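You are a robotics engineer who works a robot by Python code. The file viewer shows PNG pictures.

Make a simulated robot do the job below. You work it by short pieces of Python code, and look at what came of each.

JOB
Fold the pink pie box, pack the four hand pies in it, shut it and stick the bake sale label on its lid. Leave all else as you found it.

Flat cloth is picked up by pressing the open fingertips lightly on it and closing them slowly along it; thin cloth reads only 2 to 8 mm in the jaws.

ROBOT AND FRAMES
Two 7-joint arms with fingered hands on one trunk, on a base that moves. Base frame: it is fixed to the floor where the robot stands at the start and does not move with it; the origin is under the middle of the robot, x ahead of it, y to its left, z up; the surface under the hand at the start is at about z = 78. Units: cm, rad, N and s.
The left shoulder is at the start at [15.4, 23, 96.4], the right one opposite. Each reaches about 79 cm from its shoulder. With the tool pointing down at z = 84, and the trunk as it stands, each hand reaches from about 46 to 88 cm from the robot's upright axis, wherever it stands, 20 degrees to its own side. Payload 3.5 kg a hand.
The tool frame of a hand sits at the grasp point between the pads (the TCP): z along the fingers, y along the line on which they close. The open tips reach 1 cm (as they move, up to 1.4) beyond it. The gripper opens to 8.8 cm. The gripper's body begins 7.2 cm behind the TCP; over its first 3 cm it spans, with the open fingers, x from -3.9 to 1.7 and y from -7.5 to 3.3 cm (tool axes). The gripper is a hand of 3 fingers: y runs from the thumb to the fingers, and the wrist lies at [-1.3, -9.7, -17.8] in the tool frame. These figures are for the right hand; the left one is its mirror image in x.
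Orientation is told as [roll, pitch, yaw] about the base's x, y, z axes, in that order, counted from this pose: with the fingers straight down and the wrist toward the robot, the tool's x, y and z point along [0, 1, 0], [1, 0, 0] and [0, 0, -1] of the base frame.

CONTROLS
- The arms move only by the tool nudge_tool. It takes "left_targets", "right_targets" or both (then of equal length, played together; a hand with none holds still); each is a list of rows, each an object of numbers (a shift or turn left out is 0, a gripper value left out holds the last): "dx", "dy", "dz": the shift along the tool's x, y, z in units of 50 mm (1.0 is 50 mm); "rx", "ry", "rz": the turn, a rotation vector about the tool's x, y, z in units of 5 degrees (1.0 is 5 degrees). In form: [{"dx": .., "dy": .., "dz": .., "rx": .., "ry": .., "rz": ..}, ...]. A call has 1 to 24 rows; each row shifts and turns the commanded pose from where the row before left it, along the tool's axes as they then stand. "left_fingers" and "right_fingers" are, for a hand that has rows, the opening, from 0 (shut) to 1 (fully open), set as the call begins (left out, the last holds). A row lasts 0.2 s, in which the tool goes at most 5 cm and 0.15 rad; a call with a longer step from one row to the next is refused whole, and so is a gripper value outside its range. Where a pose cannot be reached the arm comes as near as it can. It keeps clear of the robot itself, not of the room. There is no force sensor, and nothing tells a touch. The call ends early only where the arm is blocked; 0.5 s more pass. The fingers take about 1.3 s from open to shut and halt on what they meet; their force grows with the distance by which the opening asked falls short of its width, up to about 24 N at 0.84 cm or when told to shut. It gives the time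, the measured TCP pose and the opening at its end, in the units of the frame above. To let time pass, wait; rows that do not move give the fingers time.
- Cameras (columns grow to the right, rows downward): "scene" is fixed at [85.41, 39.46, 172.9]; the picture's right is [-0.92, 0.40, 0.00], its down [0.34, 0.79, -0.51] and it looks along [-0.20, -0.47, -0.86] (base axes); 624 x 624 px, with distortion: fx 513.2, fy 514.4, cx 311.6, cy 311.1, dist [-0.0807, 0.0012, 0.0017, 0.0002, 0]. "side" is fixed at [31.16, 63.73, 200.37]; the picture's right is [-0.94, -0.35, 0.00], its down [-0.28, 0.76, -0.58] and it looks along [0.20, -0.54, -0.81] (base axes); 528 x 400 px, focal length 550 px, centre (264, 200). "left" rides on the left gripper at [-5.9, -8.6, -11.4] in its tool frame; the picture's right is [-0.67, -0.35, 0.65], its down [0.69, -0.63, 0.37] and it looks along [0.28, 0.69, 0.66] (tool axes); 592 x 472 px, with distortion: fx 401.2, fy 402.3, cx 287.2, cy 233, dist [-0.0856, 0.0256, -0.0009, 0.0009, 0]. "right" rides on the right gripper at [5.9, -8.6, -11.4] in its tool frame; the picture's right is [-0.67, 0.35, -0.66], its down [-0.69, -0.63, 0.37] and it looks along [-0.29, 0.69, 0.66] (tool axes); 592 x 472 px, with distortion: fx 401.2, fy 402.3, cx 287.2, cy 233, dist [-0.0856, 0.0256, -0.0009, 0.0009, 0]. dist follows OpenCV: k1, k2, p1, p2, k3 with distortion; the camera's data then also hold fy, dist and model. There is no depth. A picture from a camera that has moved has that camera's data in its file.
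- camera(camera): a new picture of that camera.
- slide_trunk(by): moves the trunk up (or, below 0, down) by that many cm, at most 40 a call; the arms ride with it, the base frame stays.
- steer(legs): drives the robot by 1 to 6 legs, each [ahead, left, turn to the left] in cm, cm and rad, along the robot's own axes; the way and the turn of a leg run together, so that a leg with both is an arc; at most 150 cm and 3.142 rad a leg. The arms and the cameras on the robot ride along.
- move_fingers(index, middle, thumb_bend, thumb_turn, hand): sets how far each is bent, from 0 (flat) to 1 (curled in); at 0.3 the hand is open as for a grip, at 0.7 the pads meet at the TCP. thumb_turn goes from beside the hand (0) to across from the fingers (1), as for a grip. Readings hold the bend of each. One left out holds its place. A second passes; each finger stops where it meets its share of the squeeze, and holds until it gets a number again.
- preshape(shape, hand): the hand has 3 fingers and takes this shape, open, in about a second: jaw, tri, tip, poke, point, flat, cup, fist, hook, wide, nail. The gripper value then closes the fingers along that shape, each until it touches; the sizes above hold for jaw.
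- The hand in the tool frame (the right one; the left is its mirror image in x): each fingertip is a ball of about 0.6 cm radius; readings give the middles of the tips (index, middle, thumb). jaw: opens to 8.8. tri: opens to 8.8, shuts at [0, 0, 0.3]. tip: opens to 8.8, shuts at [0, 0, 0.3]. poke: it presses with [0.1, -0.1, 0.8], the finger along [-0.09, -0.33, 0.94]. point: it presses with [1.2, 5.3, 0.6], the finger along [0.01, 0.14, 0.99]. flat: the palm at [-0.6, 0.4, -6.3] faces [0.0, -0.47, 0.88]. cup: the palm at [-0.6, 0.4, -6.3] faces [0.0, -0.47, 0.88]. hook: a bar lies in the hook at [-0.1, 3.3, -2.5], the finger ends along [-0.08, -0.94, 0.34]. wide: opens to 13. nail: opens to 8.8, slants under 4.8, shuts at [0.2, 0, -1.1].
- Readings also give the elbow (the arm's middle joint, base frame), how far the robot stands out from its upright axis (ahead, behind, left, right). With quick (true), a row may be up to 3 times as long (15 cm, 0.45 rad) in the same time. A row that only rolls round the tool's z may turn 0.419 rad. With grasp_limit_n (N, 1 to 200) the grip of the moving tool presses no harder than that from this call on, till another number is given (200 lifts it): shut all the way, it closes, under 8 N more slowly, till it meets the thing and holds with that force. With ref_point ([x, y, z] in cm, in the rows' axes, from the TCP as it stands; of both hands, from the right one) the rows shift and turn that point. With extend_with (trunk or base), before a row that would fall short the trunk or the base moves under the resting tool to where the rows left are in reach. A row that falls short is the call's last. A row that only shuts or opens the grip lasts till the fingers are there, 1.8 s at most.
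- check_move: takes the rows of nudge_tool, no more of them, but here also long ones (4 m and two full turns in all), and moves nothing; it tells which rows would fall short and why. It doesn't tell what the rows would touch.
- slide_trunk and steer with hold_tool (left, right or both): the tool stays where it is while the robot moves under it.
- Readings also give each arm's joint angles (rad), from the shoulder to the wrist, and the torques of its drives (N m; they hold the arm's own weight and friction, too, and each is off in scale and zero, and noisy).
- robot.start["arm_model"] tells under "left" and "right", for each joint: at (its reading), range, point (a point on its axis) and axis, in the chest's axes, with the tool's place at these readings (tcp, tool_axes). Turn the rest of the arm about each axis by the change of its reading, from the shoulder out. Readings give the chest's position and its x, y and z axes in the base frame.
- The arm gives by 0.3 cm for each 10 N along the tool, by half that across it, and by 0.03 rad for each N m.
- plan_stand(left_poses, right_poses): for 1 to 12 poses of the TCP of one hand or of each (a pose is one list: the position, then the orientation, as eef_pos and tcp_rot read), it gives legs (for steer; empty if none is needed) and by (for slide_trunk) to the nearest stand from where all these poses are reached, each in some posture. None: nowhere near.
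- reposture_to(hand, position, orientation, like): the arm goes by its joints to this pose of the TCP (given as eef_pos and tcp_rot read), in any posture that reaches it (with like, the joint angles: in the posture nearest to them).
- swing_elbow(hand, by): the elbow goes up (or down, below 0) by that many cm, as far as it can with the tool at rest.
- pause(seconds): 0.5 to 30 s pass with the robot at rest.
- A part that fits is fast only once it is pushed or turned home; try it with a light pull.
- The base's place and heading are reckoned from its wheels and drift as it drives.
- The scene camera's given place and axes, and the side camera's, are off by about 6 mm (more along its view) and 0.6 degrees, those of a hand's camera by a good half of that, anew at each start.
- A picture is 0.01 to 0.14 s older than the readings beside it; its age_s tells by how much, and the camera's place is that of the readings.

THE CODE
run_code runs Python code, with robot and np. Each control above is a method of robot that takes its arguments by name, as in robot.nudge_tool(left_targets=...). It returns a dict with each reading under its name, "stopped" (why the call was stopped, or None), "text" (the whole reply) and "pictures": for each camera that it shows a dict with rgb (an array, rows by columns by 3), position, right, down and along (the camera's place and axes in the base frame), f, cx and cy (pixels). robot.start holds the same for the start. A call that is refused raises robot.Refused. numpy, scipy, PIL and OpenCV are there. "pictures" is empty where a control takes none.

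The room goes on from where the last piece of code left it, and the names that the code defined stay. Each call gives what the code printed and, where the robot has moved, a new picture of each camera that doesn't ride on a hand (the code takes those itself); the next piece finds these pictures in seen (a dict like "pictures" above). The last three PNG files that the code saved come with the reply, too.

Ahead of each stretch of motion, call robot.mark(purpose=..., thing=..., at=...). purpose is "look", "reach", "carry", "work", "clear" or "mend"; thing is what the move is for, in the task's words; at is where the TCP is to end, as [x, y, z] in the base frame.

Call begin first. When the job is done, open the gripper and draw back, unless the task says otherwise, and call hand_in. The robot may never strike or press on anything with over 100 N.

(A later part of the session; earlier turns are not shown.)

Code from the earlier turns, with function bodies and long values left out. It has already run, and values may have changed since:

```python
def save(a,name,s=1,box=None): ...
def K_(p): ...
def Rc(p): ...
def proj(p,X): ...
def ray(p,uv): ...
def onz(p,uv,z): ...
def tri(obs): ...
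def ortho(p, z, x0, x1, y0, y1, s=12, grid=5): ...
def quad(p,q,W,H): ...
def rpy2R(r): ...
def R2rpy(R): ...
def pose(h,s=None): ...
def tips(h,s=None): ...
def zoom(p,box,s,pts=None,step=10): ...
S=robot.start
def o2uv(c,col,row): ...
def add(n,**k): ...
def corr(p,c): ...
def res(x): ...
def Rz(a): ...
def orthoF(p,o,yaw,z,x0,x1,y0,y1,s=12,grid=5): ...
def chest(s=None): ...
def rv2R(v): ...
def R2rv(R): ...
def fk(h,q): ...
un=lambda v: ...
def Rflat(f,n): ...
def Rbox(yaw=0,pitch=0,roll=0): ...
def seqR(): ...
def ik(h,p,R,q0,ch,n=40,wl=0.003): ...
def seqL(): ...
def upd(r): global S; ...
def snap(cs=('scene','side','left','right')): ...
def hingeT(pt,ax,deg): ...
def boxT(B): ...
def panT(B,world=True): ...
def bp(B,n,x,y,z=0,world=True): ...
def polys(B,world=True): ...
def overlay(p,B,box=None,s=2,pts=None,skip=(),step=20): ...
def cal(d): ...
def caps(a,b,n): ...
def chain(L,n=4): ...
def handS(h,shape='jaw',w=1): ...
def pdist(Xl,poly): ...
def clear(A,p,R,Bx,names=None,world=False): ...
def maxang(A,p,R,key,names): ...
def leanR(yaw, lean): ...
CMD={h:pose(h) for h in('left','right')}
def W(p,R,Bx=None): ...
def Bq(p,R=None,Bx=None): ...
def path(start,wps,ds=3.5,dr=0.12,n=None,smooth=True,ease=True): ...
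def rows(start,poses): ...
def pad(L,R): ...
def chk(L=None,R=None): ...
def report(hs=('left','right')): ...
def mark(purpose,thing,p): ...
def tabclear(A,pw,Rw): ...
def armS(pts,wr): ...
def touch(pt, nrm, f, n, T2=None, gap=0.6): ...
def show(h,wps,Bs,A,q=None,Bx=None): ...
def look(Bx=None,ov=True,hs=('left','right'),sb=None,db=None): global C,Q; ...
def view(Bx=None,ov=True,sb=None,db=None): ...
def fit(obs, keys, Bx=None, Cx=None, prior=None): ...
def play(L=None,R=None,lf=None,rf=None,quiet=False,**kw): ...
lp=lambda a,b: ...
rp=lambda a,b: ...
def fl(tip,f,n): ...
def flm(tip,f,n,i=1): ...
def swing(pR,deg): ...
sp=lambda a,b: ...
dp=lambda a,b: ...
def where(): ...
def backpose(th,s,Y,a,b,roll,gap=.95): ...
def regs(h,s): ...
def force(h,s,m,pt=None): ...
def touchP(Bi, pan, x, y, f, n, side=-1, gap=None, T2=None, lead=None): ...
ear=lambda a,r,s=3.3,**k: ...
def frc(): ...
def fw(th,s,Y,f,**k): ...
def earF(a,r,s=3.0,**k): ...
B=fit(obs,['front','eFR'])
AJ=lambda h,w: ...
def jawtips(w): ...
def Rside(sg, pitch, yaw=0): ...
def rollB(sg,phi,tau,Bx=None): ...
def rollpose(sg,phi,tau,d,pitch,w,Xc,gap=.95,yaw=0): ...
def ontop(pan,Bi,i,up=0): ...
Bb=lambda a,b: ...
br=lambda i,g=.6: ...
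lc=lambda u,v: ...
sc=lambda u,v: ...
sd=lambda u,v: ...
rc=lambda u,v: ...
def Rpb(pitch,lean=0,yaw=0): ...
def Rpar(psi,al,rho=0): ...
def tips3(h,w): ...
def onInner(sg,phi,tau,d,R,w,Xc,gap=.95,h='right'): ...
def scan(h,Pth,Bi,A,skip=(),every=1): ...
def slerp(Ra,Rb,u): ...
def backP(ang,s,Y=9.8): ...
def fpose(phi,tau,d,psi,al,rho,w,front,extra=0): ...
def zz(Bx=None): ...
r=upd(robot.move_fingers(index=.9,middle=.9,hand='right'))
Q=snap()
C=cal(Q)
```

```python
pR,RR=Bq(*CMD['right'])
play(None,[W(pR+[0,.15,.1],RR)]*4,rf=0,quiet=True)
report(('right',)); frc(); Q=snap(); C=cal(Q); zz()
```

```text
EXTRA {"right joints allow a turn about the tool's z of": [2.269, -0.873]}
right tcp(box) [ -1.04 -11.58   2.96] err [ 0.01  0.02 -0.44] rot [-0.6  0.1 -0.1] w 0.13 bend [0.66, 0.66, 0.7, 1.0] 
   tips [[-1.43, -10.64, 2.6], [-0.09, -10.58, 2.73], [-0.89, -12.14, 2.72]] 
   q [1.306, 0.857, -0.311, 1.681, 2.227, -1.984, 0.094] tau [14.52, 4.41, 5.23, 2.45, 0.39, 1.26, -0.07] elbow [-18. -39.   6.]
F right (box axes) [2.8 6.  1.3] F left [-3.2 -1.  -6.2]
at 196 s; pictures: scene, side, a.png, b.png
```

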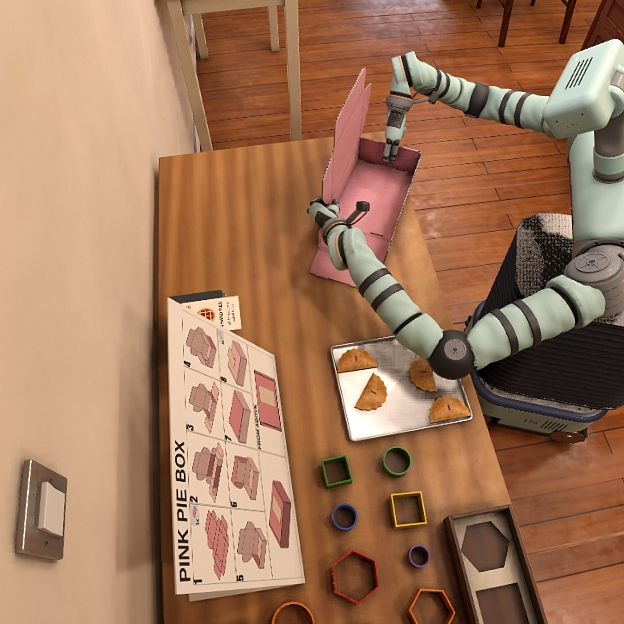

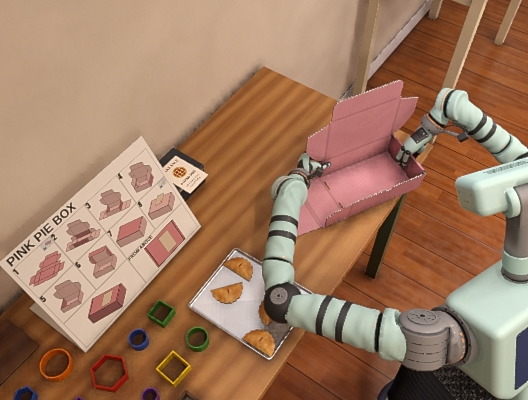

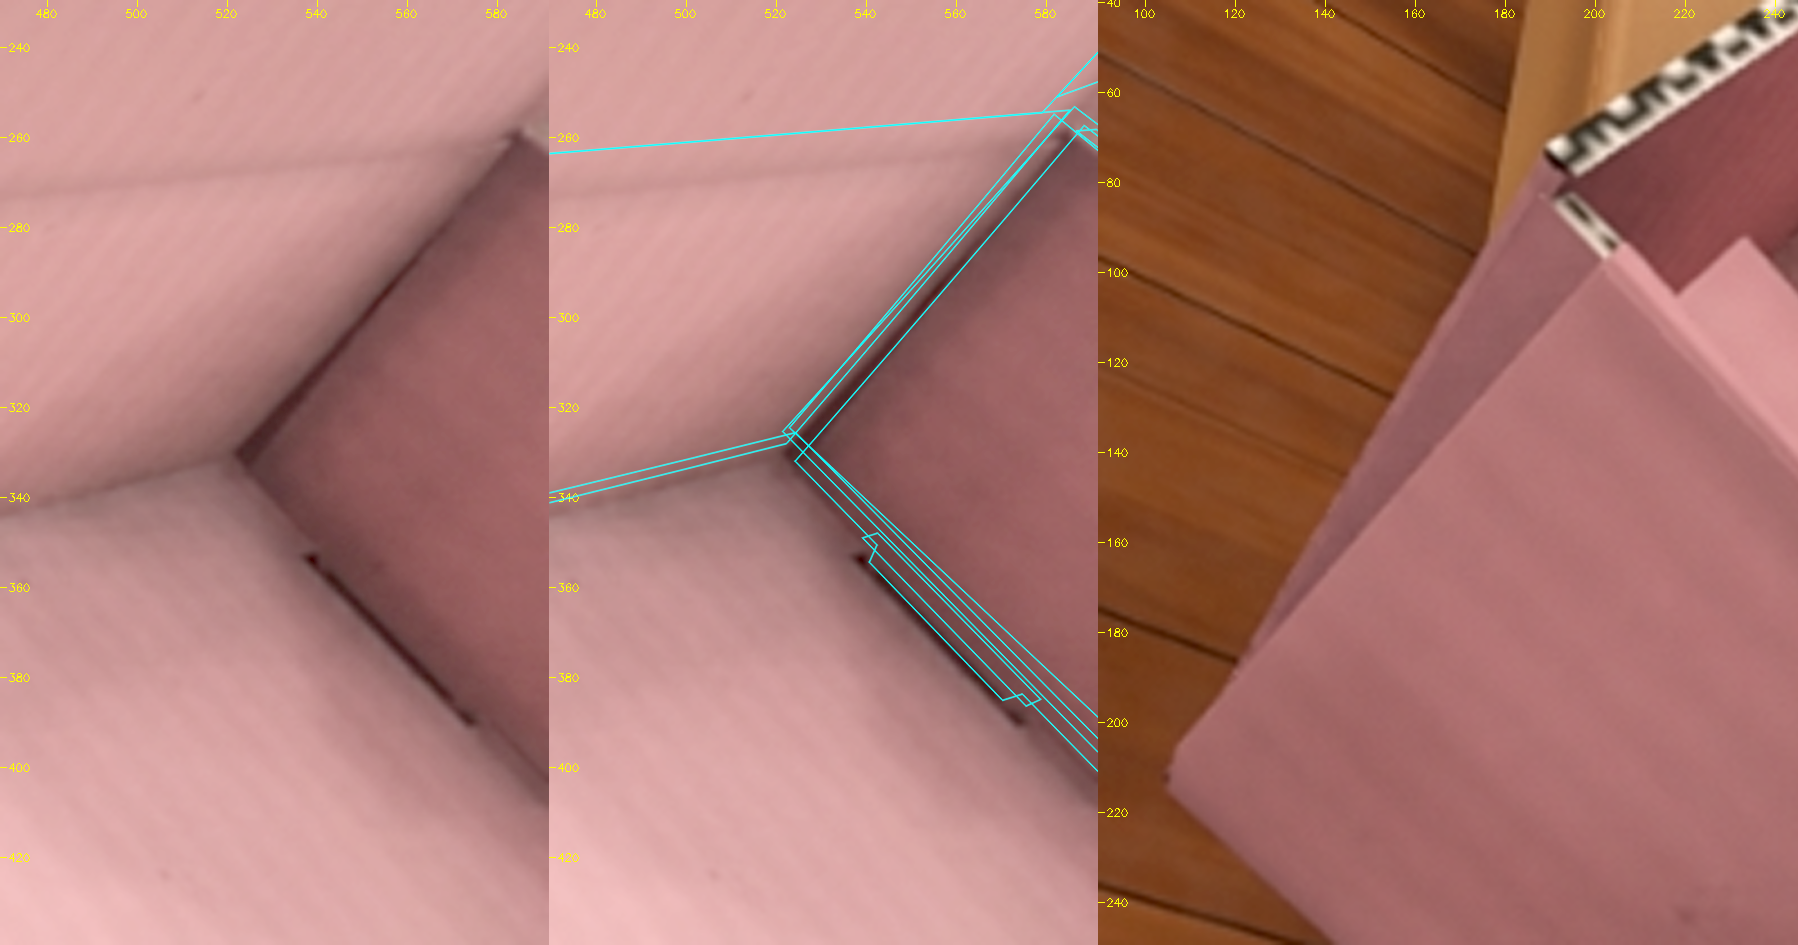

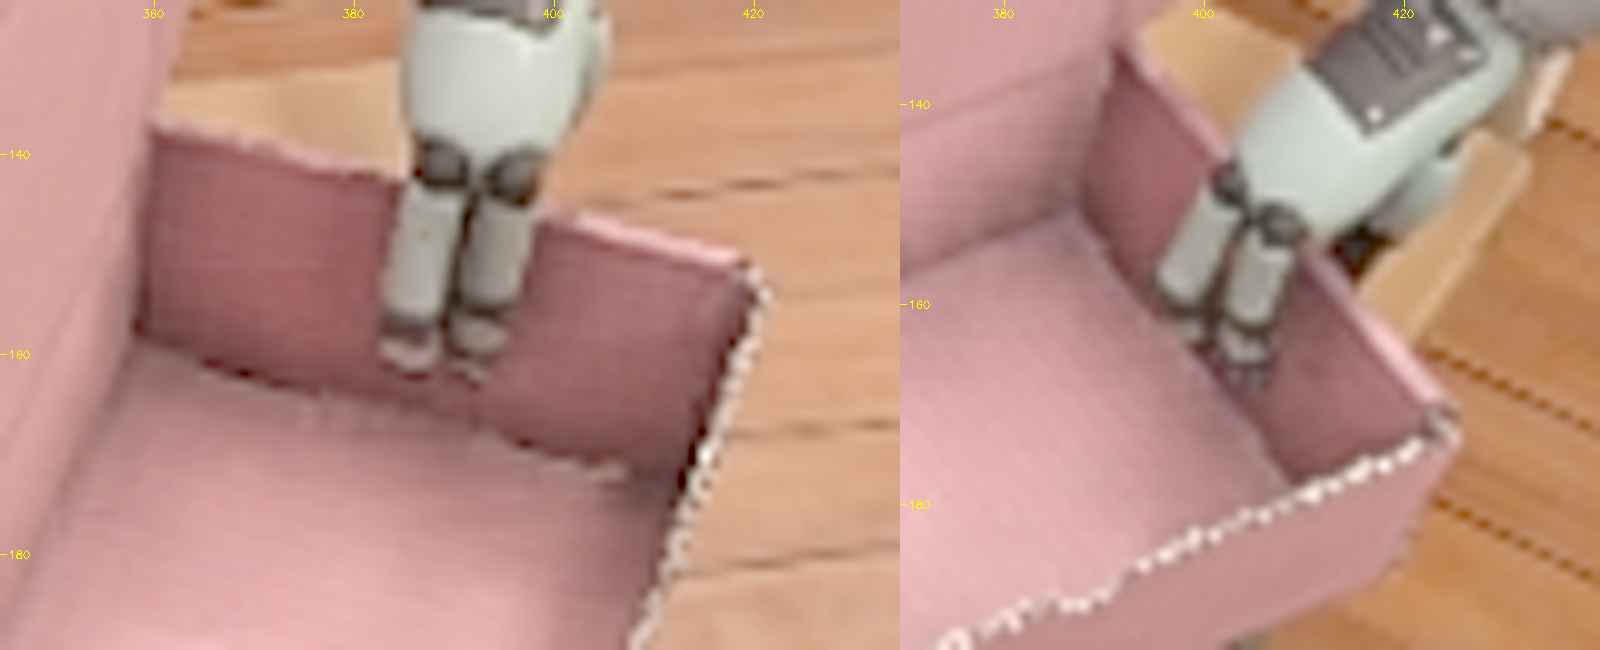

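```python
pR,RR=Bq(*CMD['right'])
R7=path(CMD['right'],[W(pR+[-.05,-.15,-.95],Rpar(90,-3))],n=3)
mark('work','tabs of the right inner wall',R7[-1][0])
play(None,R7,quiet=True); report(('right',)); frc(); Q=snap(); C=cal(Q); zz()
```

```text
EXTRA {"right joints allow a turn about the tool's z of": [2.967, -0.873]}
right tcp(box) [ -1.17 -11.55   2.74] err [-0.07  0.2   0.29] rot [ 0.1 -0.1 -0.4] w 0.15 bend [0.67, 0.67, 0.7, 1.0] 
   tips [[-1.55, -10.63, 2.31], [-0.21, -10.57, 2.44], [-1.02, -12.13, 2.54]] 
   q [1.34, 0.853, -0.354, 1.676, 2.218, -2.037, 0.15] tau [6.61, 3.21, -0.31, 1.68, 0.16, -0.28, -0.02] elbow [-17. -38.   6.]
F right (box axes) [ -1.8   4.  -14.9] F left [-4.3  0.7 -5.8]
at 197 s; pictures: scene, side, a.png, b.png
```

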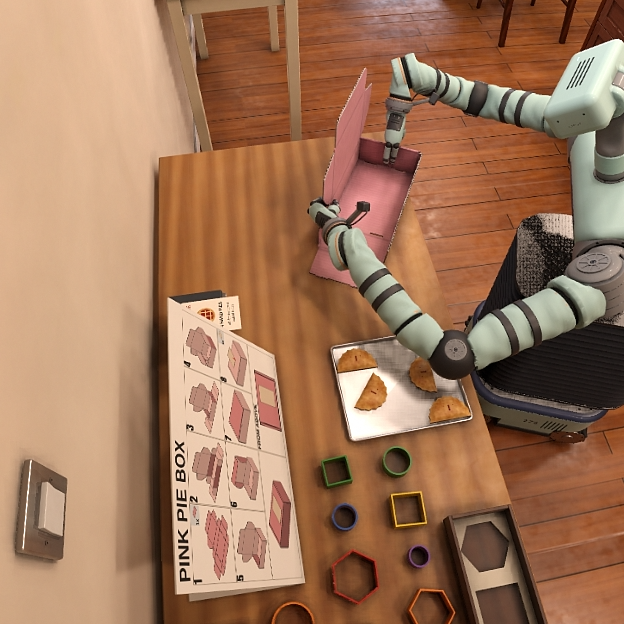

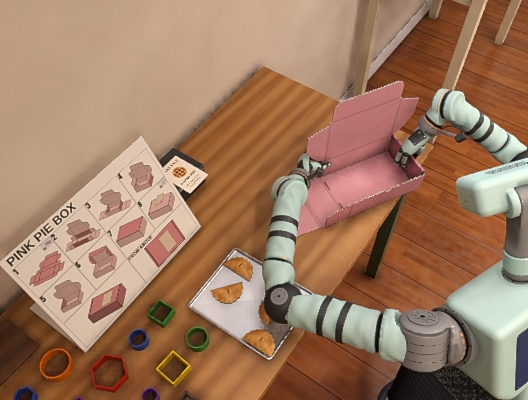

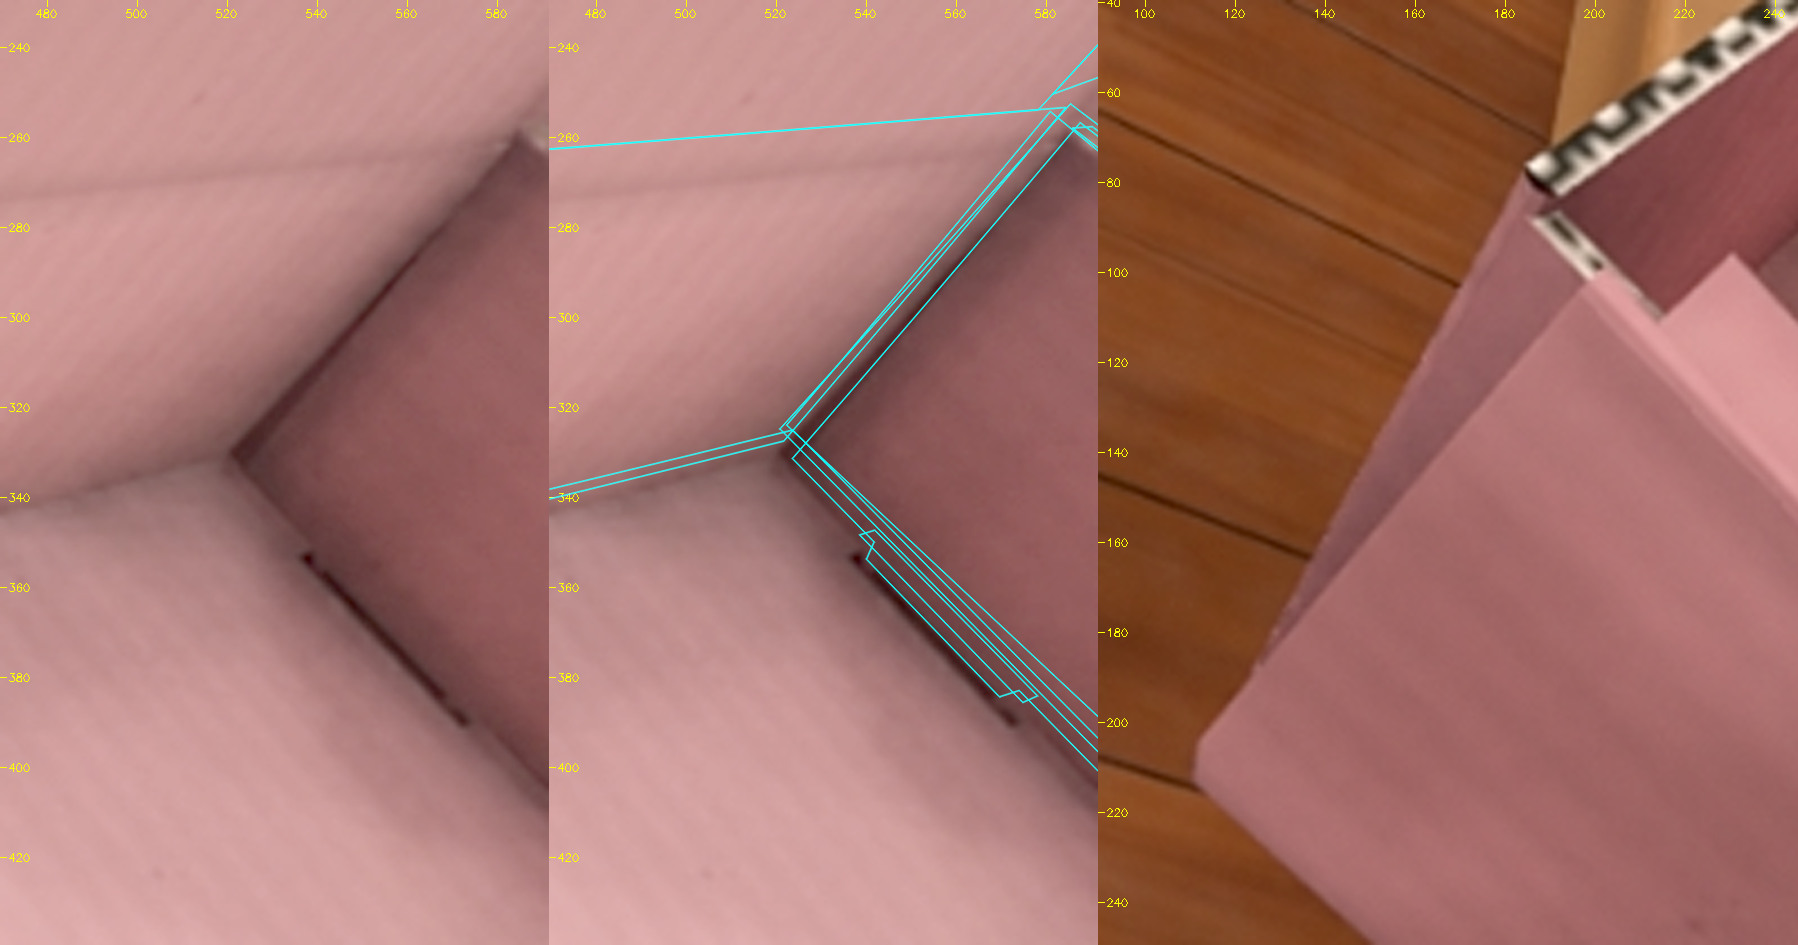

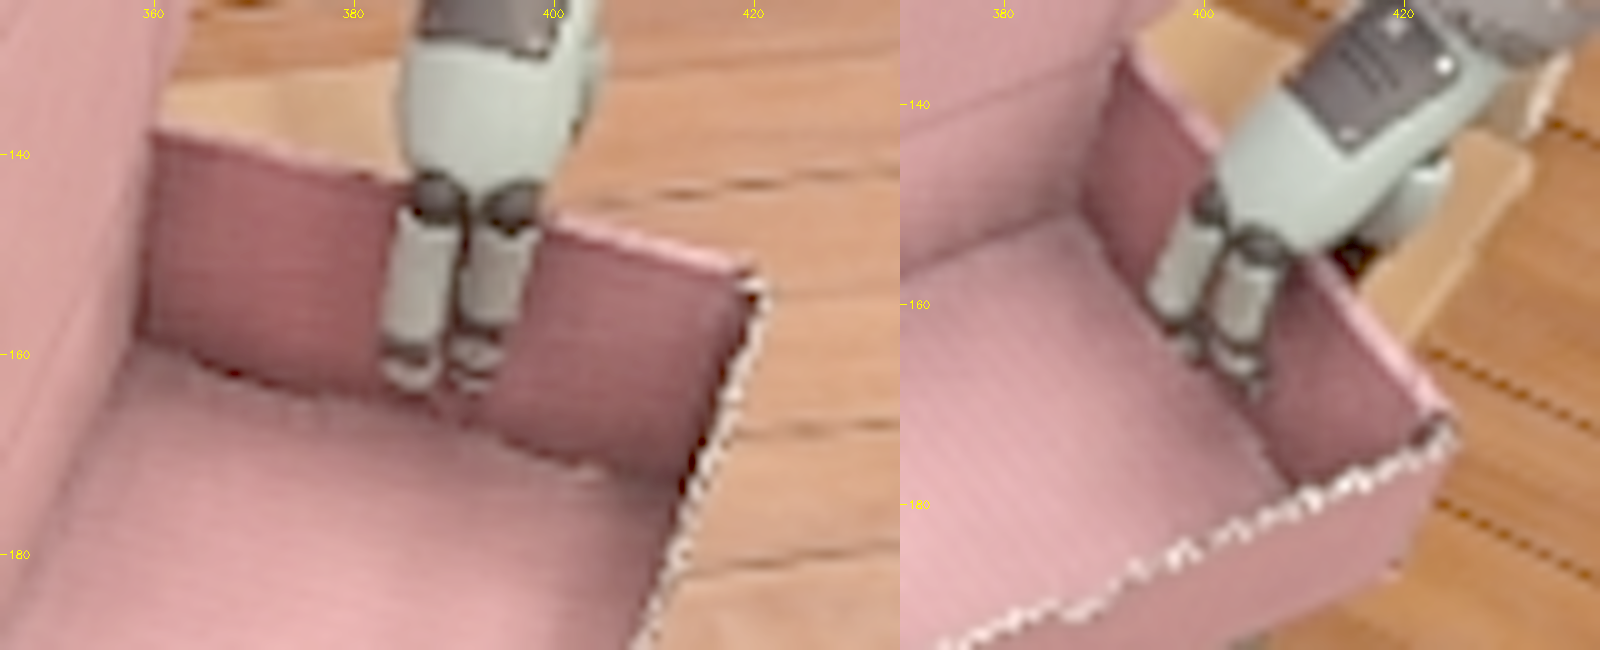

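```python
import cv2
ims=[snap()['left']['rgb'].astype(float) for _ in range(4)]
im=np.mean(ims,0)
def enh(im,box,s):
    x0,y0,x1,y1=box; c=im[y0:y1,x0:x1]; lo,hi=np.percentile(c,.3,axis=(0,1)),np.percentile(c,99.7,axis=(0,1))
    c=np.clip((c-lo)/(hi-lo),0,1)**.7*255; return cv2.resize(c.astype(np.uint8),None,fx=s,fy=s,interpolation=cv2.INTER_CUBIC)
save(enh(im,(505,315,592,420),10),'a.png')
sc_=np.mean([snap()['scene']['rgb'].astype(float) for _ in range(4)],0)
save(enh(sc_,(350,130,430,185),16),'b.png')
print(S['text'])
```

```text
time: 197.2
left_eef_pos: [49.03, -33.73, 83.66]
left_tcp_rot: [-1.102, -0.012, -0.795]
left_width: 0.03
left_shape: jaw
left_bend: [0.71, 0.71, 0.7, 1.0]
left_fingertips: [[-0.42, 0.36, 0.14], [0.85, 0.27, 0.26], [0.06, -0.52, 0.25]]
left_joint angles: [1.436, 0.981, -0.831, 1.477, 2.005, -0.653, 0.878]
left_joint torques: [13.05, 4.93, 2.93, 1.53, 0.04, -0.93, -0.3]
left_elbow: [45.64, 12.3, 88.06]
right_eef_pos: [27.97, -43.13, 81.19]
right_tcp_rot: [-0.001, 0.05, 0.808]
right_width: 0.15
right_shape: jaw
right_bend: [0.67, 0.67, 0.7, 1.0]
right_fingertips: [[0.39, 0.93, 0.38], [-0.95, 1.0, 0.25], [-0.15, -0.57, 0.23]]
right_joint angles: [1.34, 0.853, -0.354, 1.676, 2.218, -2.037, 0.15]
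right_joint torques: [6.61, 3.21, -0.31, 1.68, 0.16, -0.28, -0.02]
right_elbow: [-1.78, -51.28, 84.87]
right joints allow a turn about the tool's z of: [2.967, -0.873]
trunk travel left (down, up): [-5.4, 40.1]
robot x, y, heading: [-10.72, 3.37, -0.641]
stands out: [74.6, 25.8, 47.9, 46.7]
chest position: [-2.82, -2.12, 95.34]
chest axes: [[0.731, -0.5455, -0.41], [0.5981, 0.8014, 0.0], [0.3285, -0.2452, 0.9121]]
at 197 s; pictures: a.png, b.png
```

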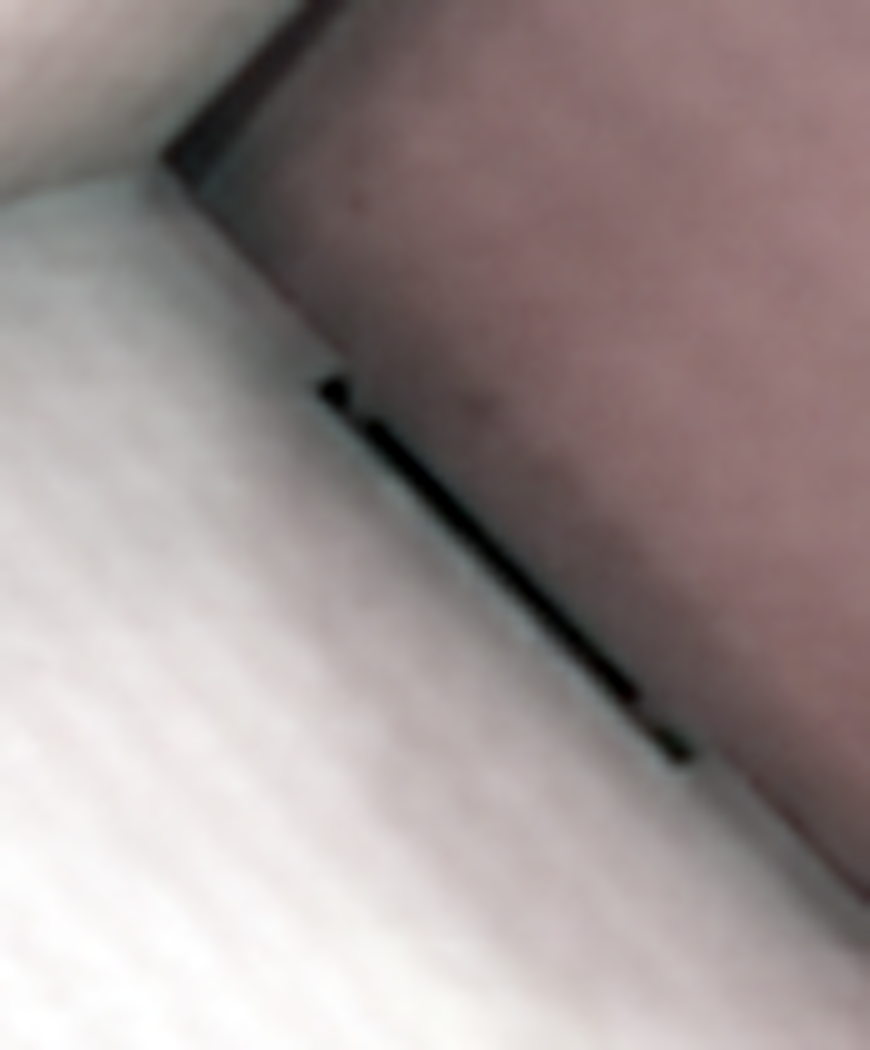

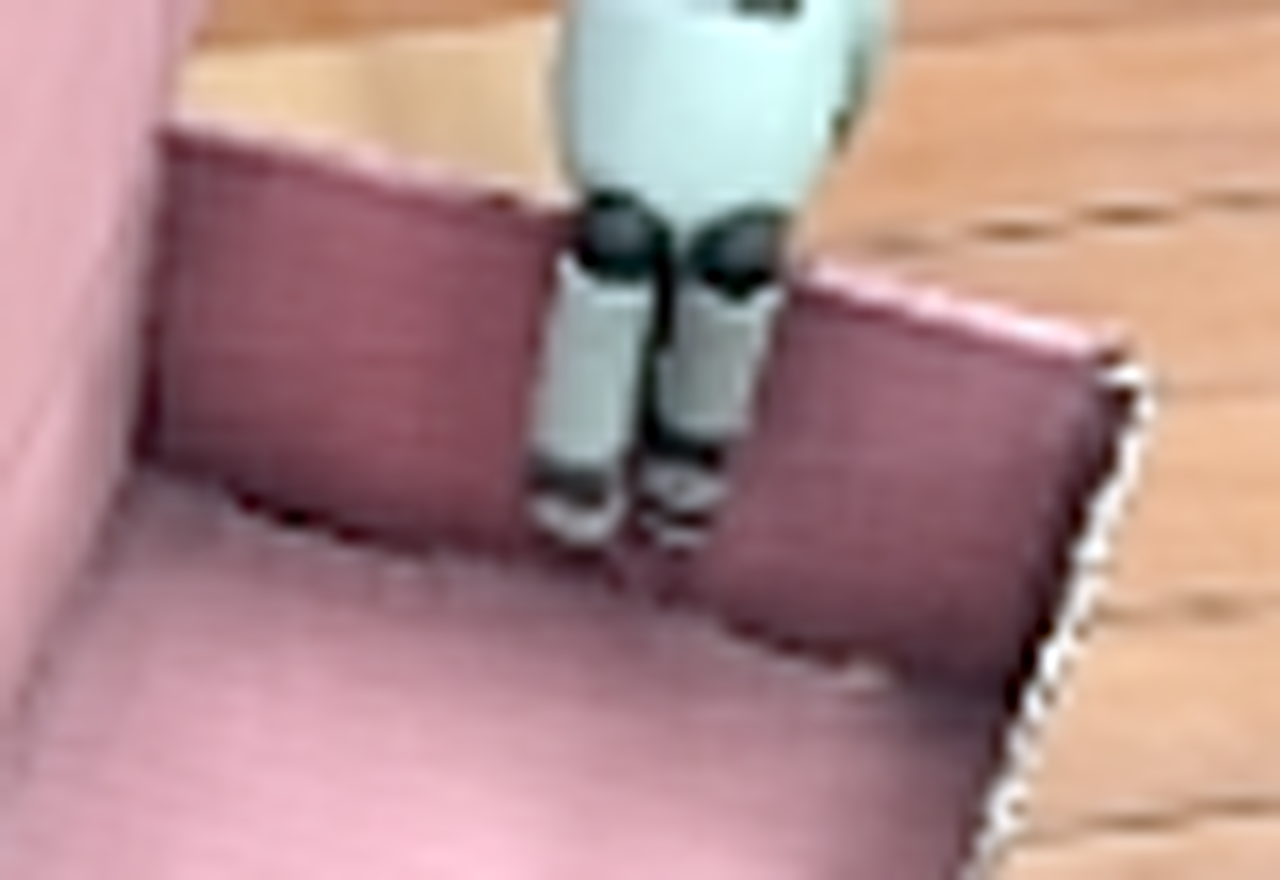

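```python
pR,RR=Bq(*CMD['right'])
play(None,[W(pR+[0,0,.2],RR)]*2,rf=.2,quiet=True); report(('right',)); frc(); Q=snap(); C=cal(Q); zz()
im=np.mean([snap()['left']['rgb'].astype(float) for _ in range(3)],0); save(enh(im,(505,315,592,420),8),'c.png')
```

```text
EXTRA {"right joints allow a turn about the tool's z of": [2.967, -0.873]}
right tcp(box) [ -1.17 -11.57   2.51] err [-0.07  0.18 -0.14] rot [-0.1  0.2 -0.2] w 2.19 bend [0.58, 0.58, 0.62, 1.0] 
   tips [[-1.76, -9.67, 2.14], [-0.26, -9.73, 1.94], [-1.22, -13.22, 2.27]] 
   q [1.335, 0.855, -0.356, 1.681, 2.218, -2.037, 0.148] tau [12.58, 6.57, 4.72, 2.03, 0.06, -0.08, -0.04] elbow [-17. -38.   6.]
F right (box axes) [-0.4 -1.8 -0.5] F left [-3.1  1.9 -4.7]
at 199 s; pictures: scene, side, a.png, b.png, c.png
```

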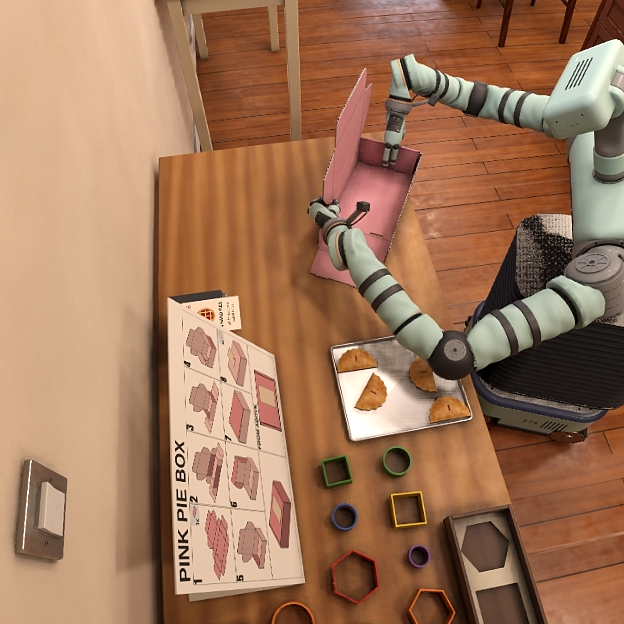

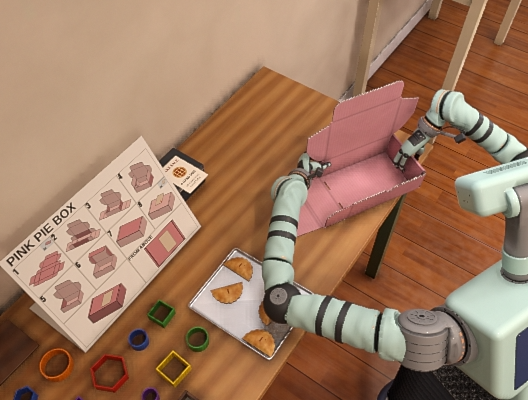

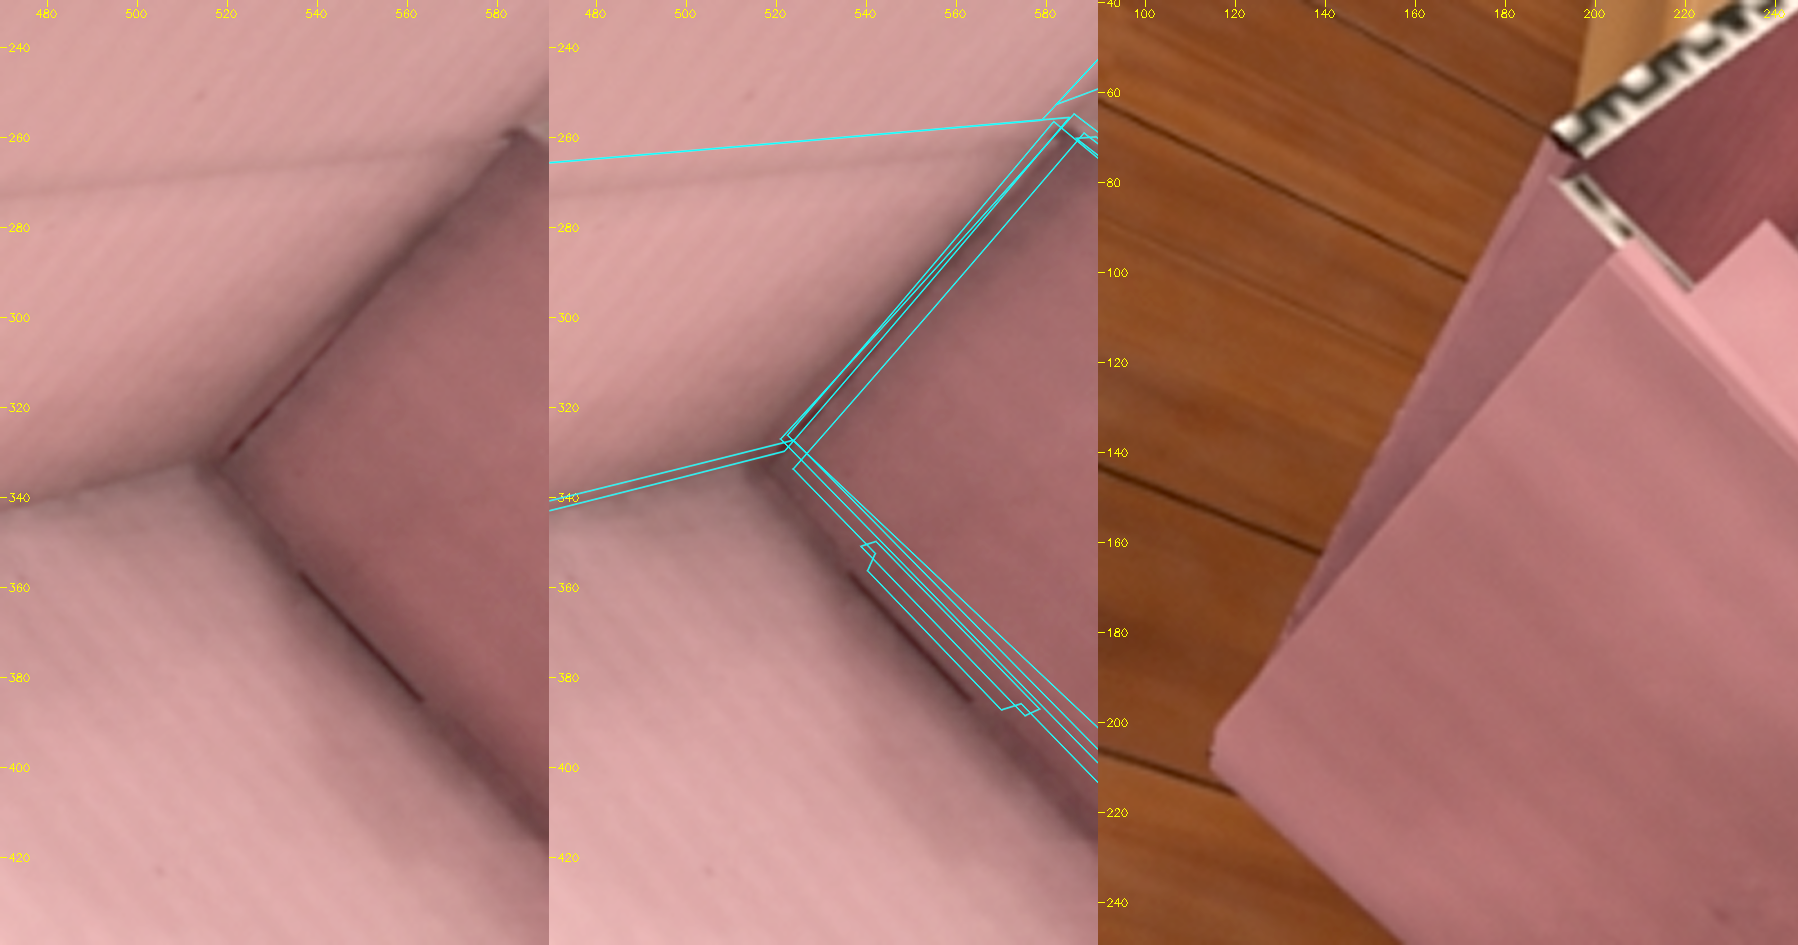

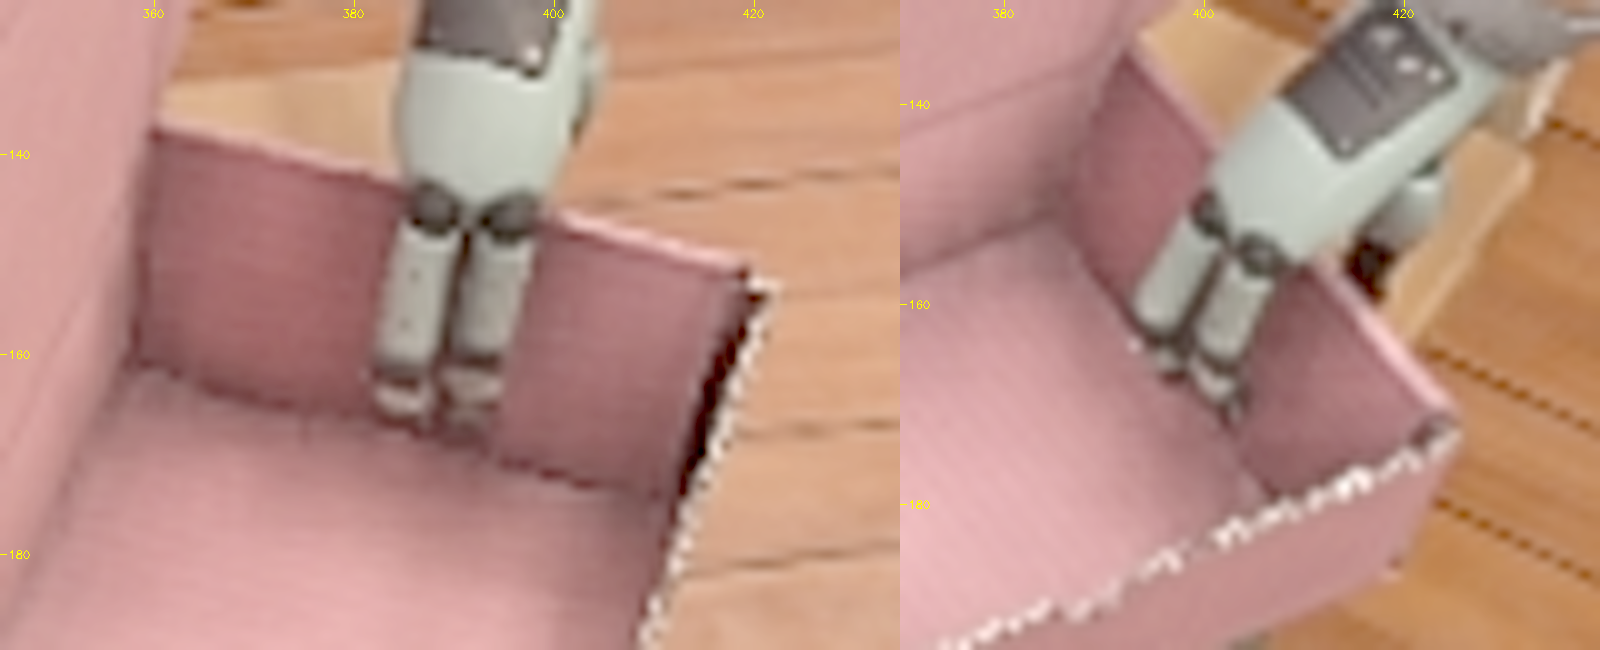

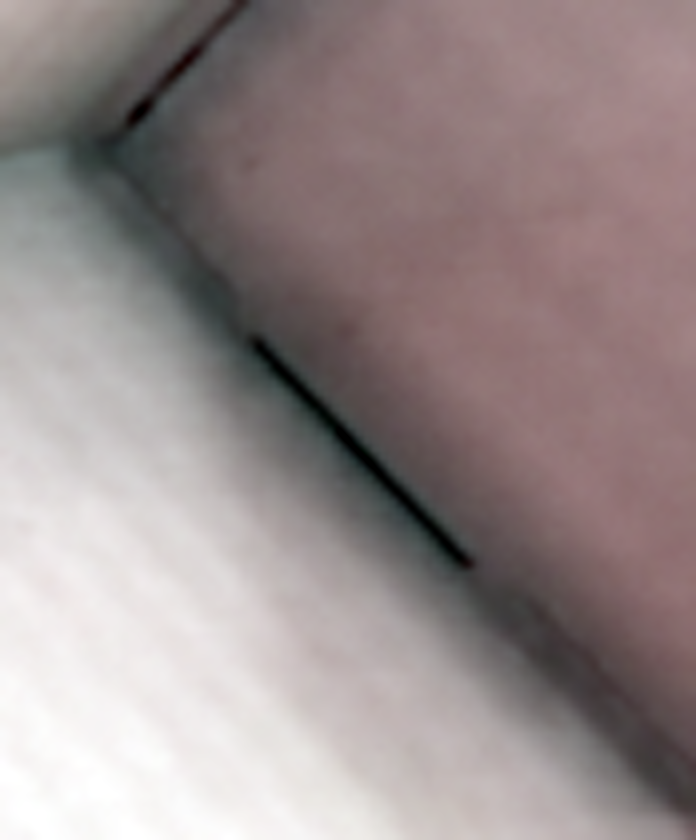

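```python
R8=path(CMD['right'],[W(np.array([-1.0,-11.7,2.05]),Rpar(90,11))],n=3); R8+=[R8[-1]]*3
mark('work','tabs of the right inner wall',R8[-1][0])
play(None,R8,rf=0,grasp_limit_n=16,quiet=True); report(('right',)); frc()
def step_down(h,dz,n=2):
    p,R=CMD[h]; X=path(CMD[h],[(p+[0,0,-dz],R)],n=n)
    play(X if h=='left' else None,X if h=='right' else None,quiet=True); report((h,)); frc()
step_down('right',.9)
Q=snap(); C=cal(Q); zz()
im=np.mean([snap()['left']['rgb'].astype(float) for _ in range(2)],0); save(enh(im,(505,315,592,420),8),'c.png')
```

```text
EXTRA {"right joints allow a turn about the tool's z of": [2.269, -0.873]}
right tcp(box) [ -1.06 -11.88   1.84] err [-0.06 -0.18 -0.21] rot [-0.1 -0.1 -0.4] w 1.34 bend [0.66, 0.65, 0.66, 1.0] 
   tips [[-1.62, -10.67, 1.92], [-0.11, -10.58, 1.92], [-1.15, -12.33, 1.57]] 
   q [1.169, 0.801, -0.169, 1.695, 2.199, -1.902, -0.03] tau [13.78, 5.51, 4.28, 3.33, 0.47, 1.12, 0.0] elbow [-20. -39.   2.]
F right (box axes) [1.8 4.5 1.2] F left [-1.9 -0.4 -5.2]
EXTRA {"right joints allow a turn about the tool's z of": [2.269, -0.873]}
right tcp(box) [ -1.06 -11.95   1.53] err [-0.06 -0.25  0.38] rot [ 0.1 -0.2 -0.3] w 1.28 bend [0.66, 0.65, 0.74, 1.0] 
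   tips [[-1.62, -10.74, 1.61], [-0.11, -10.65, 1.62], [-1.19, -12.36, 1.34]] 
   q [1.159, 0.796, -0.168, 1.691, 2.19, -1.897, -0.045] tau [8.25, 2.74, -0.46, 1.56, -0.28, -0.13, -0.17] elbow [-20. -39.   2.]
F right (box axes) [  2.    8.7 -13.2] F left [-3.5 -0.1 -4.9]
at 201 s; pictures: scene, side, a.png, b.png, c.png
```

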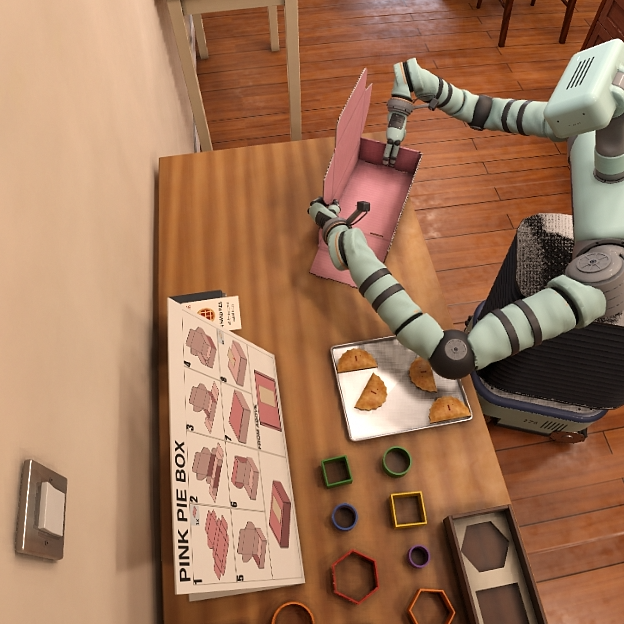

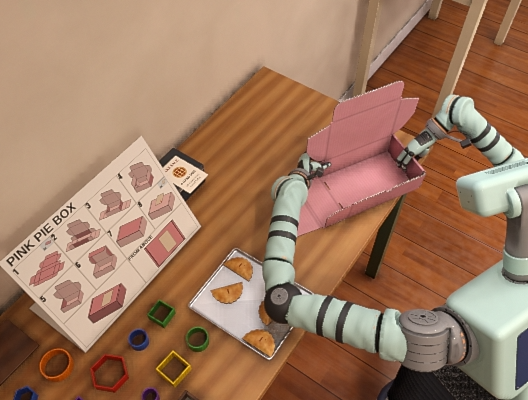

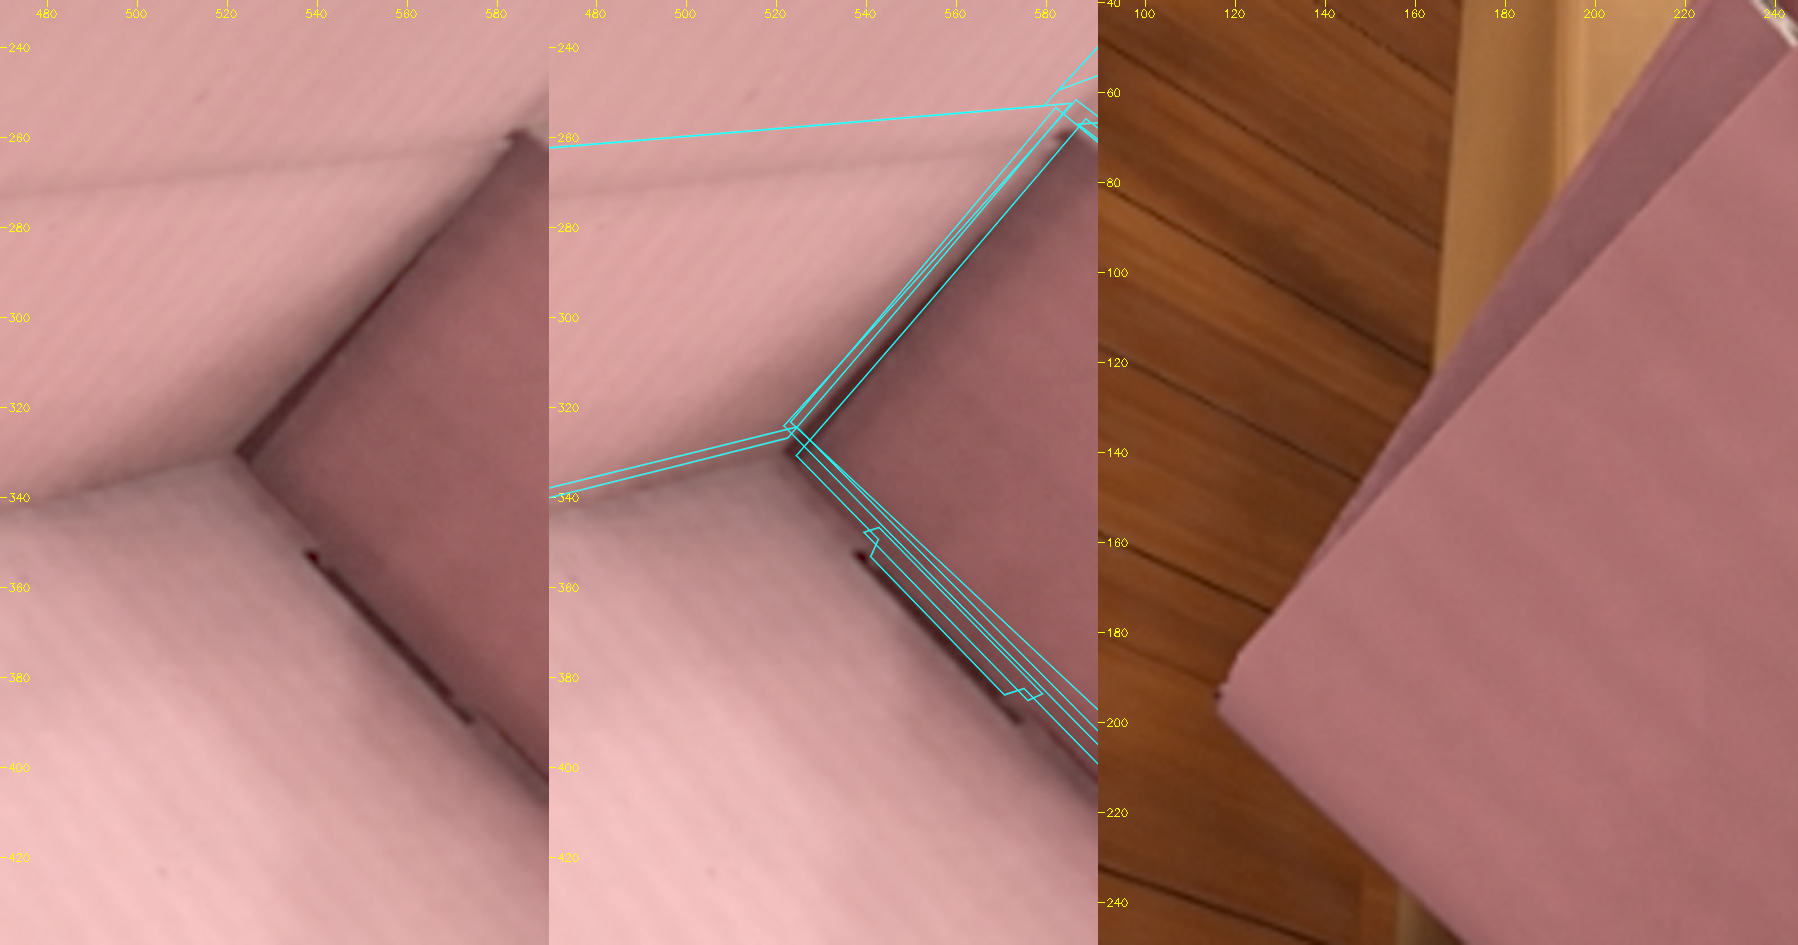

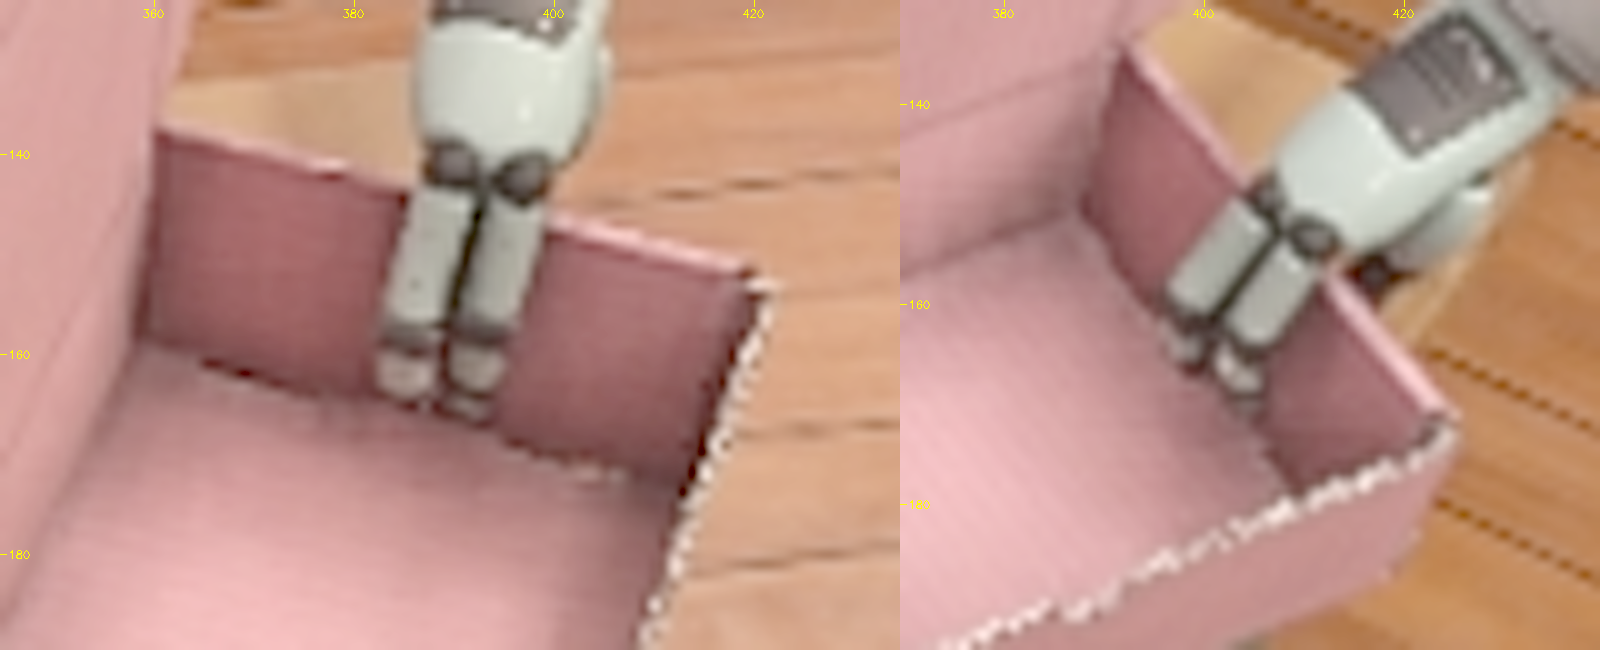

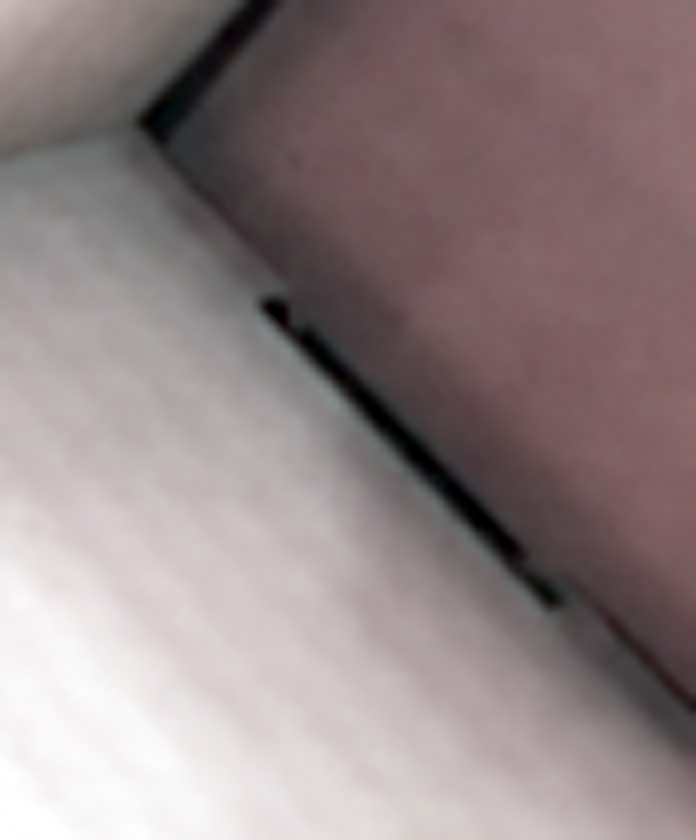

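```python
def look2():
    global Q,C
    Q=snap(); C=cal(Q)
    im=np.mean([snap()['left']['rgb'].astype(float) for _ in range(2)],0)
    a=enh(im,(505,245,592,420),5); b=br(overlay(C['right'],None,(170,0,420,250),3.5,None),.8)
    save(np.hstack([a,b[:len(a)]]),'a.png')
p,R=Bq(*CMD['right'])
play(None,path(CMD['right'],[W(p+[0,-.25,-.85],R)],n=3),quiet=True); report(('right',)); frc(); look2()
```

```text
EXTRA {"right joints allow a turn about the tool's z of": [2.269, -0.873]}
right tcp(box) [ -1.07 -12.02   0.91] err [-0.07 -0.07  0.61] rot [-0.1 -0.2 -0.4] w 1.46 bend [0.65, 0.64, 0.76, 1.0] 
   tips [[-1.63, -10.65, 1.0], [-0.07, -10.58, 0.97], [-1.18, -12.28, 0.81]] 
   q [1.148, 0.794, -0.168, 1.688, 2.183, -1.894, -0.058] tau [3.49, 4.83, -2.51, -0.12, -1.22, -1.8, -0.25] elbow [-20. -39.   2.]
F right (box axes) [  0.7   3.4 -20.8] F left [-4.4  1.9 -4.8]
at 202 s; pictures: scene, side, a.png
```

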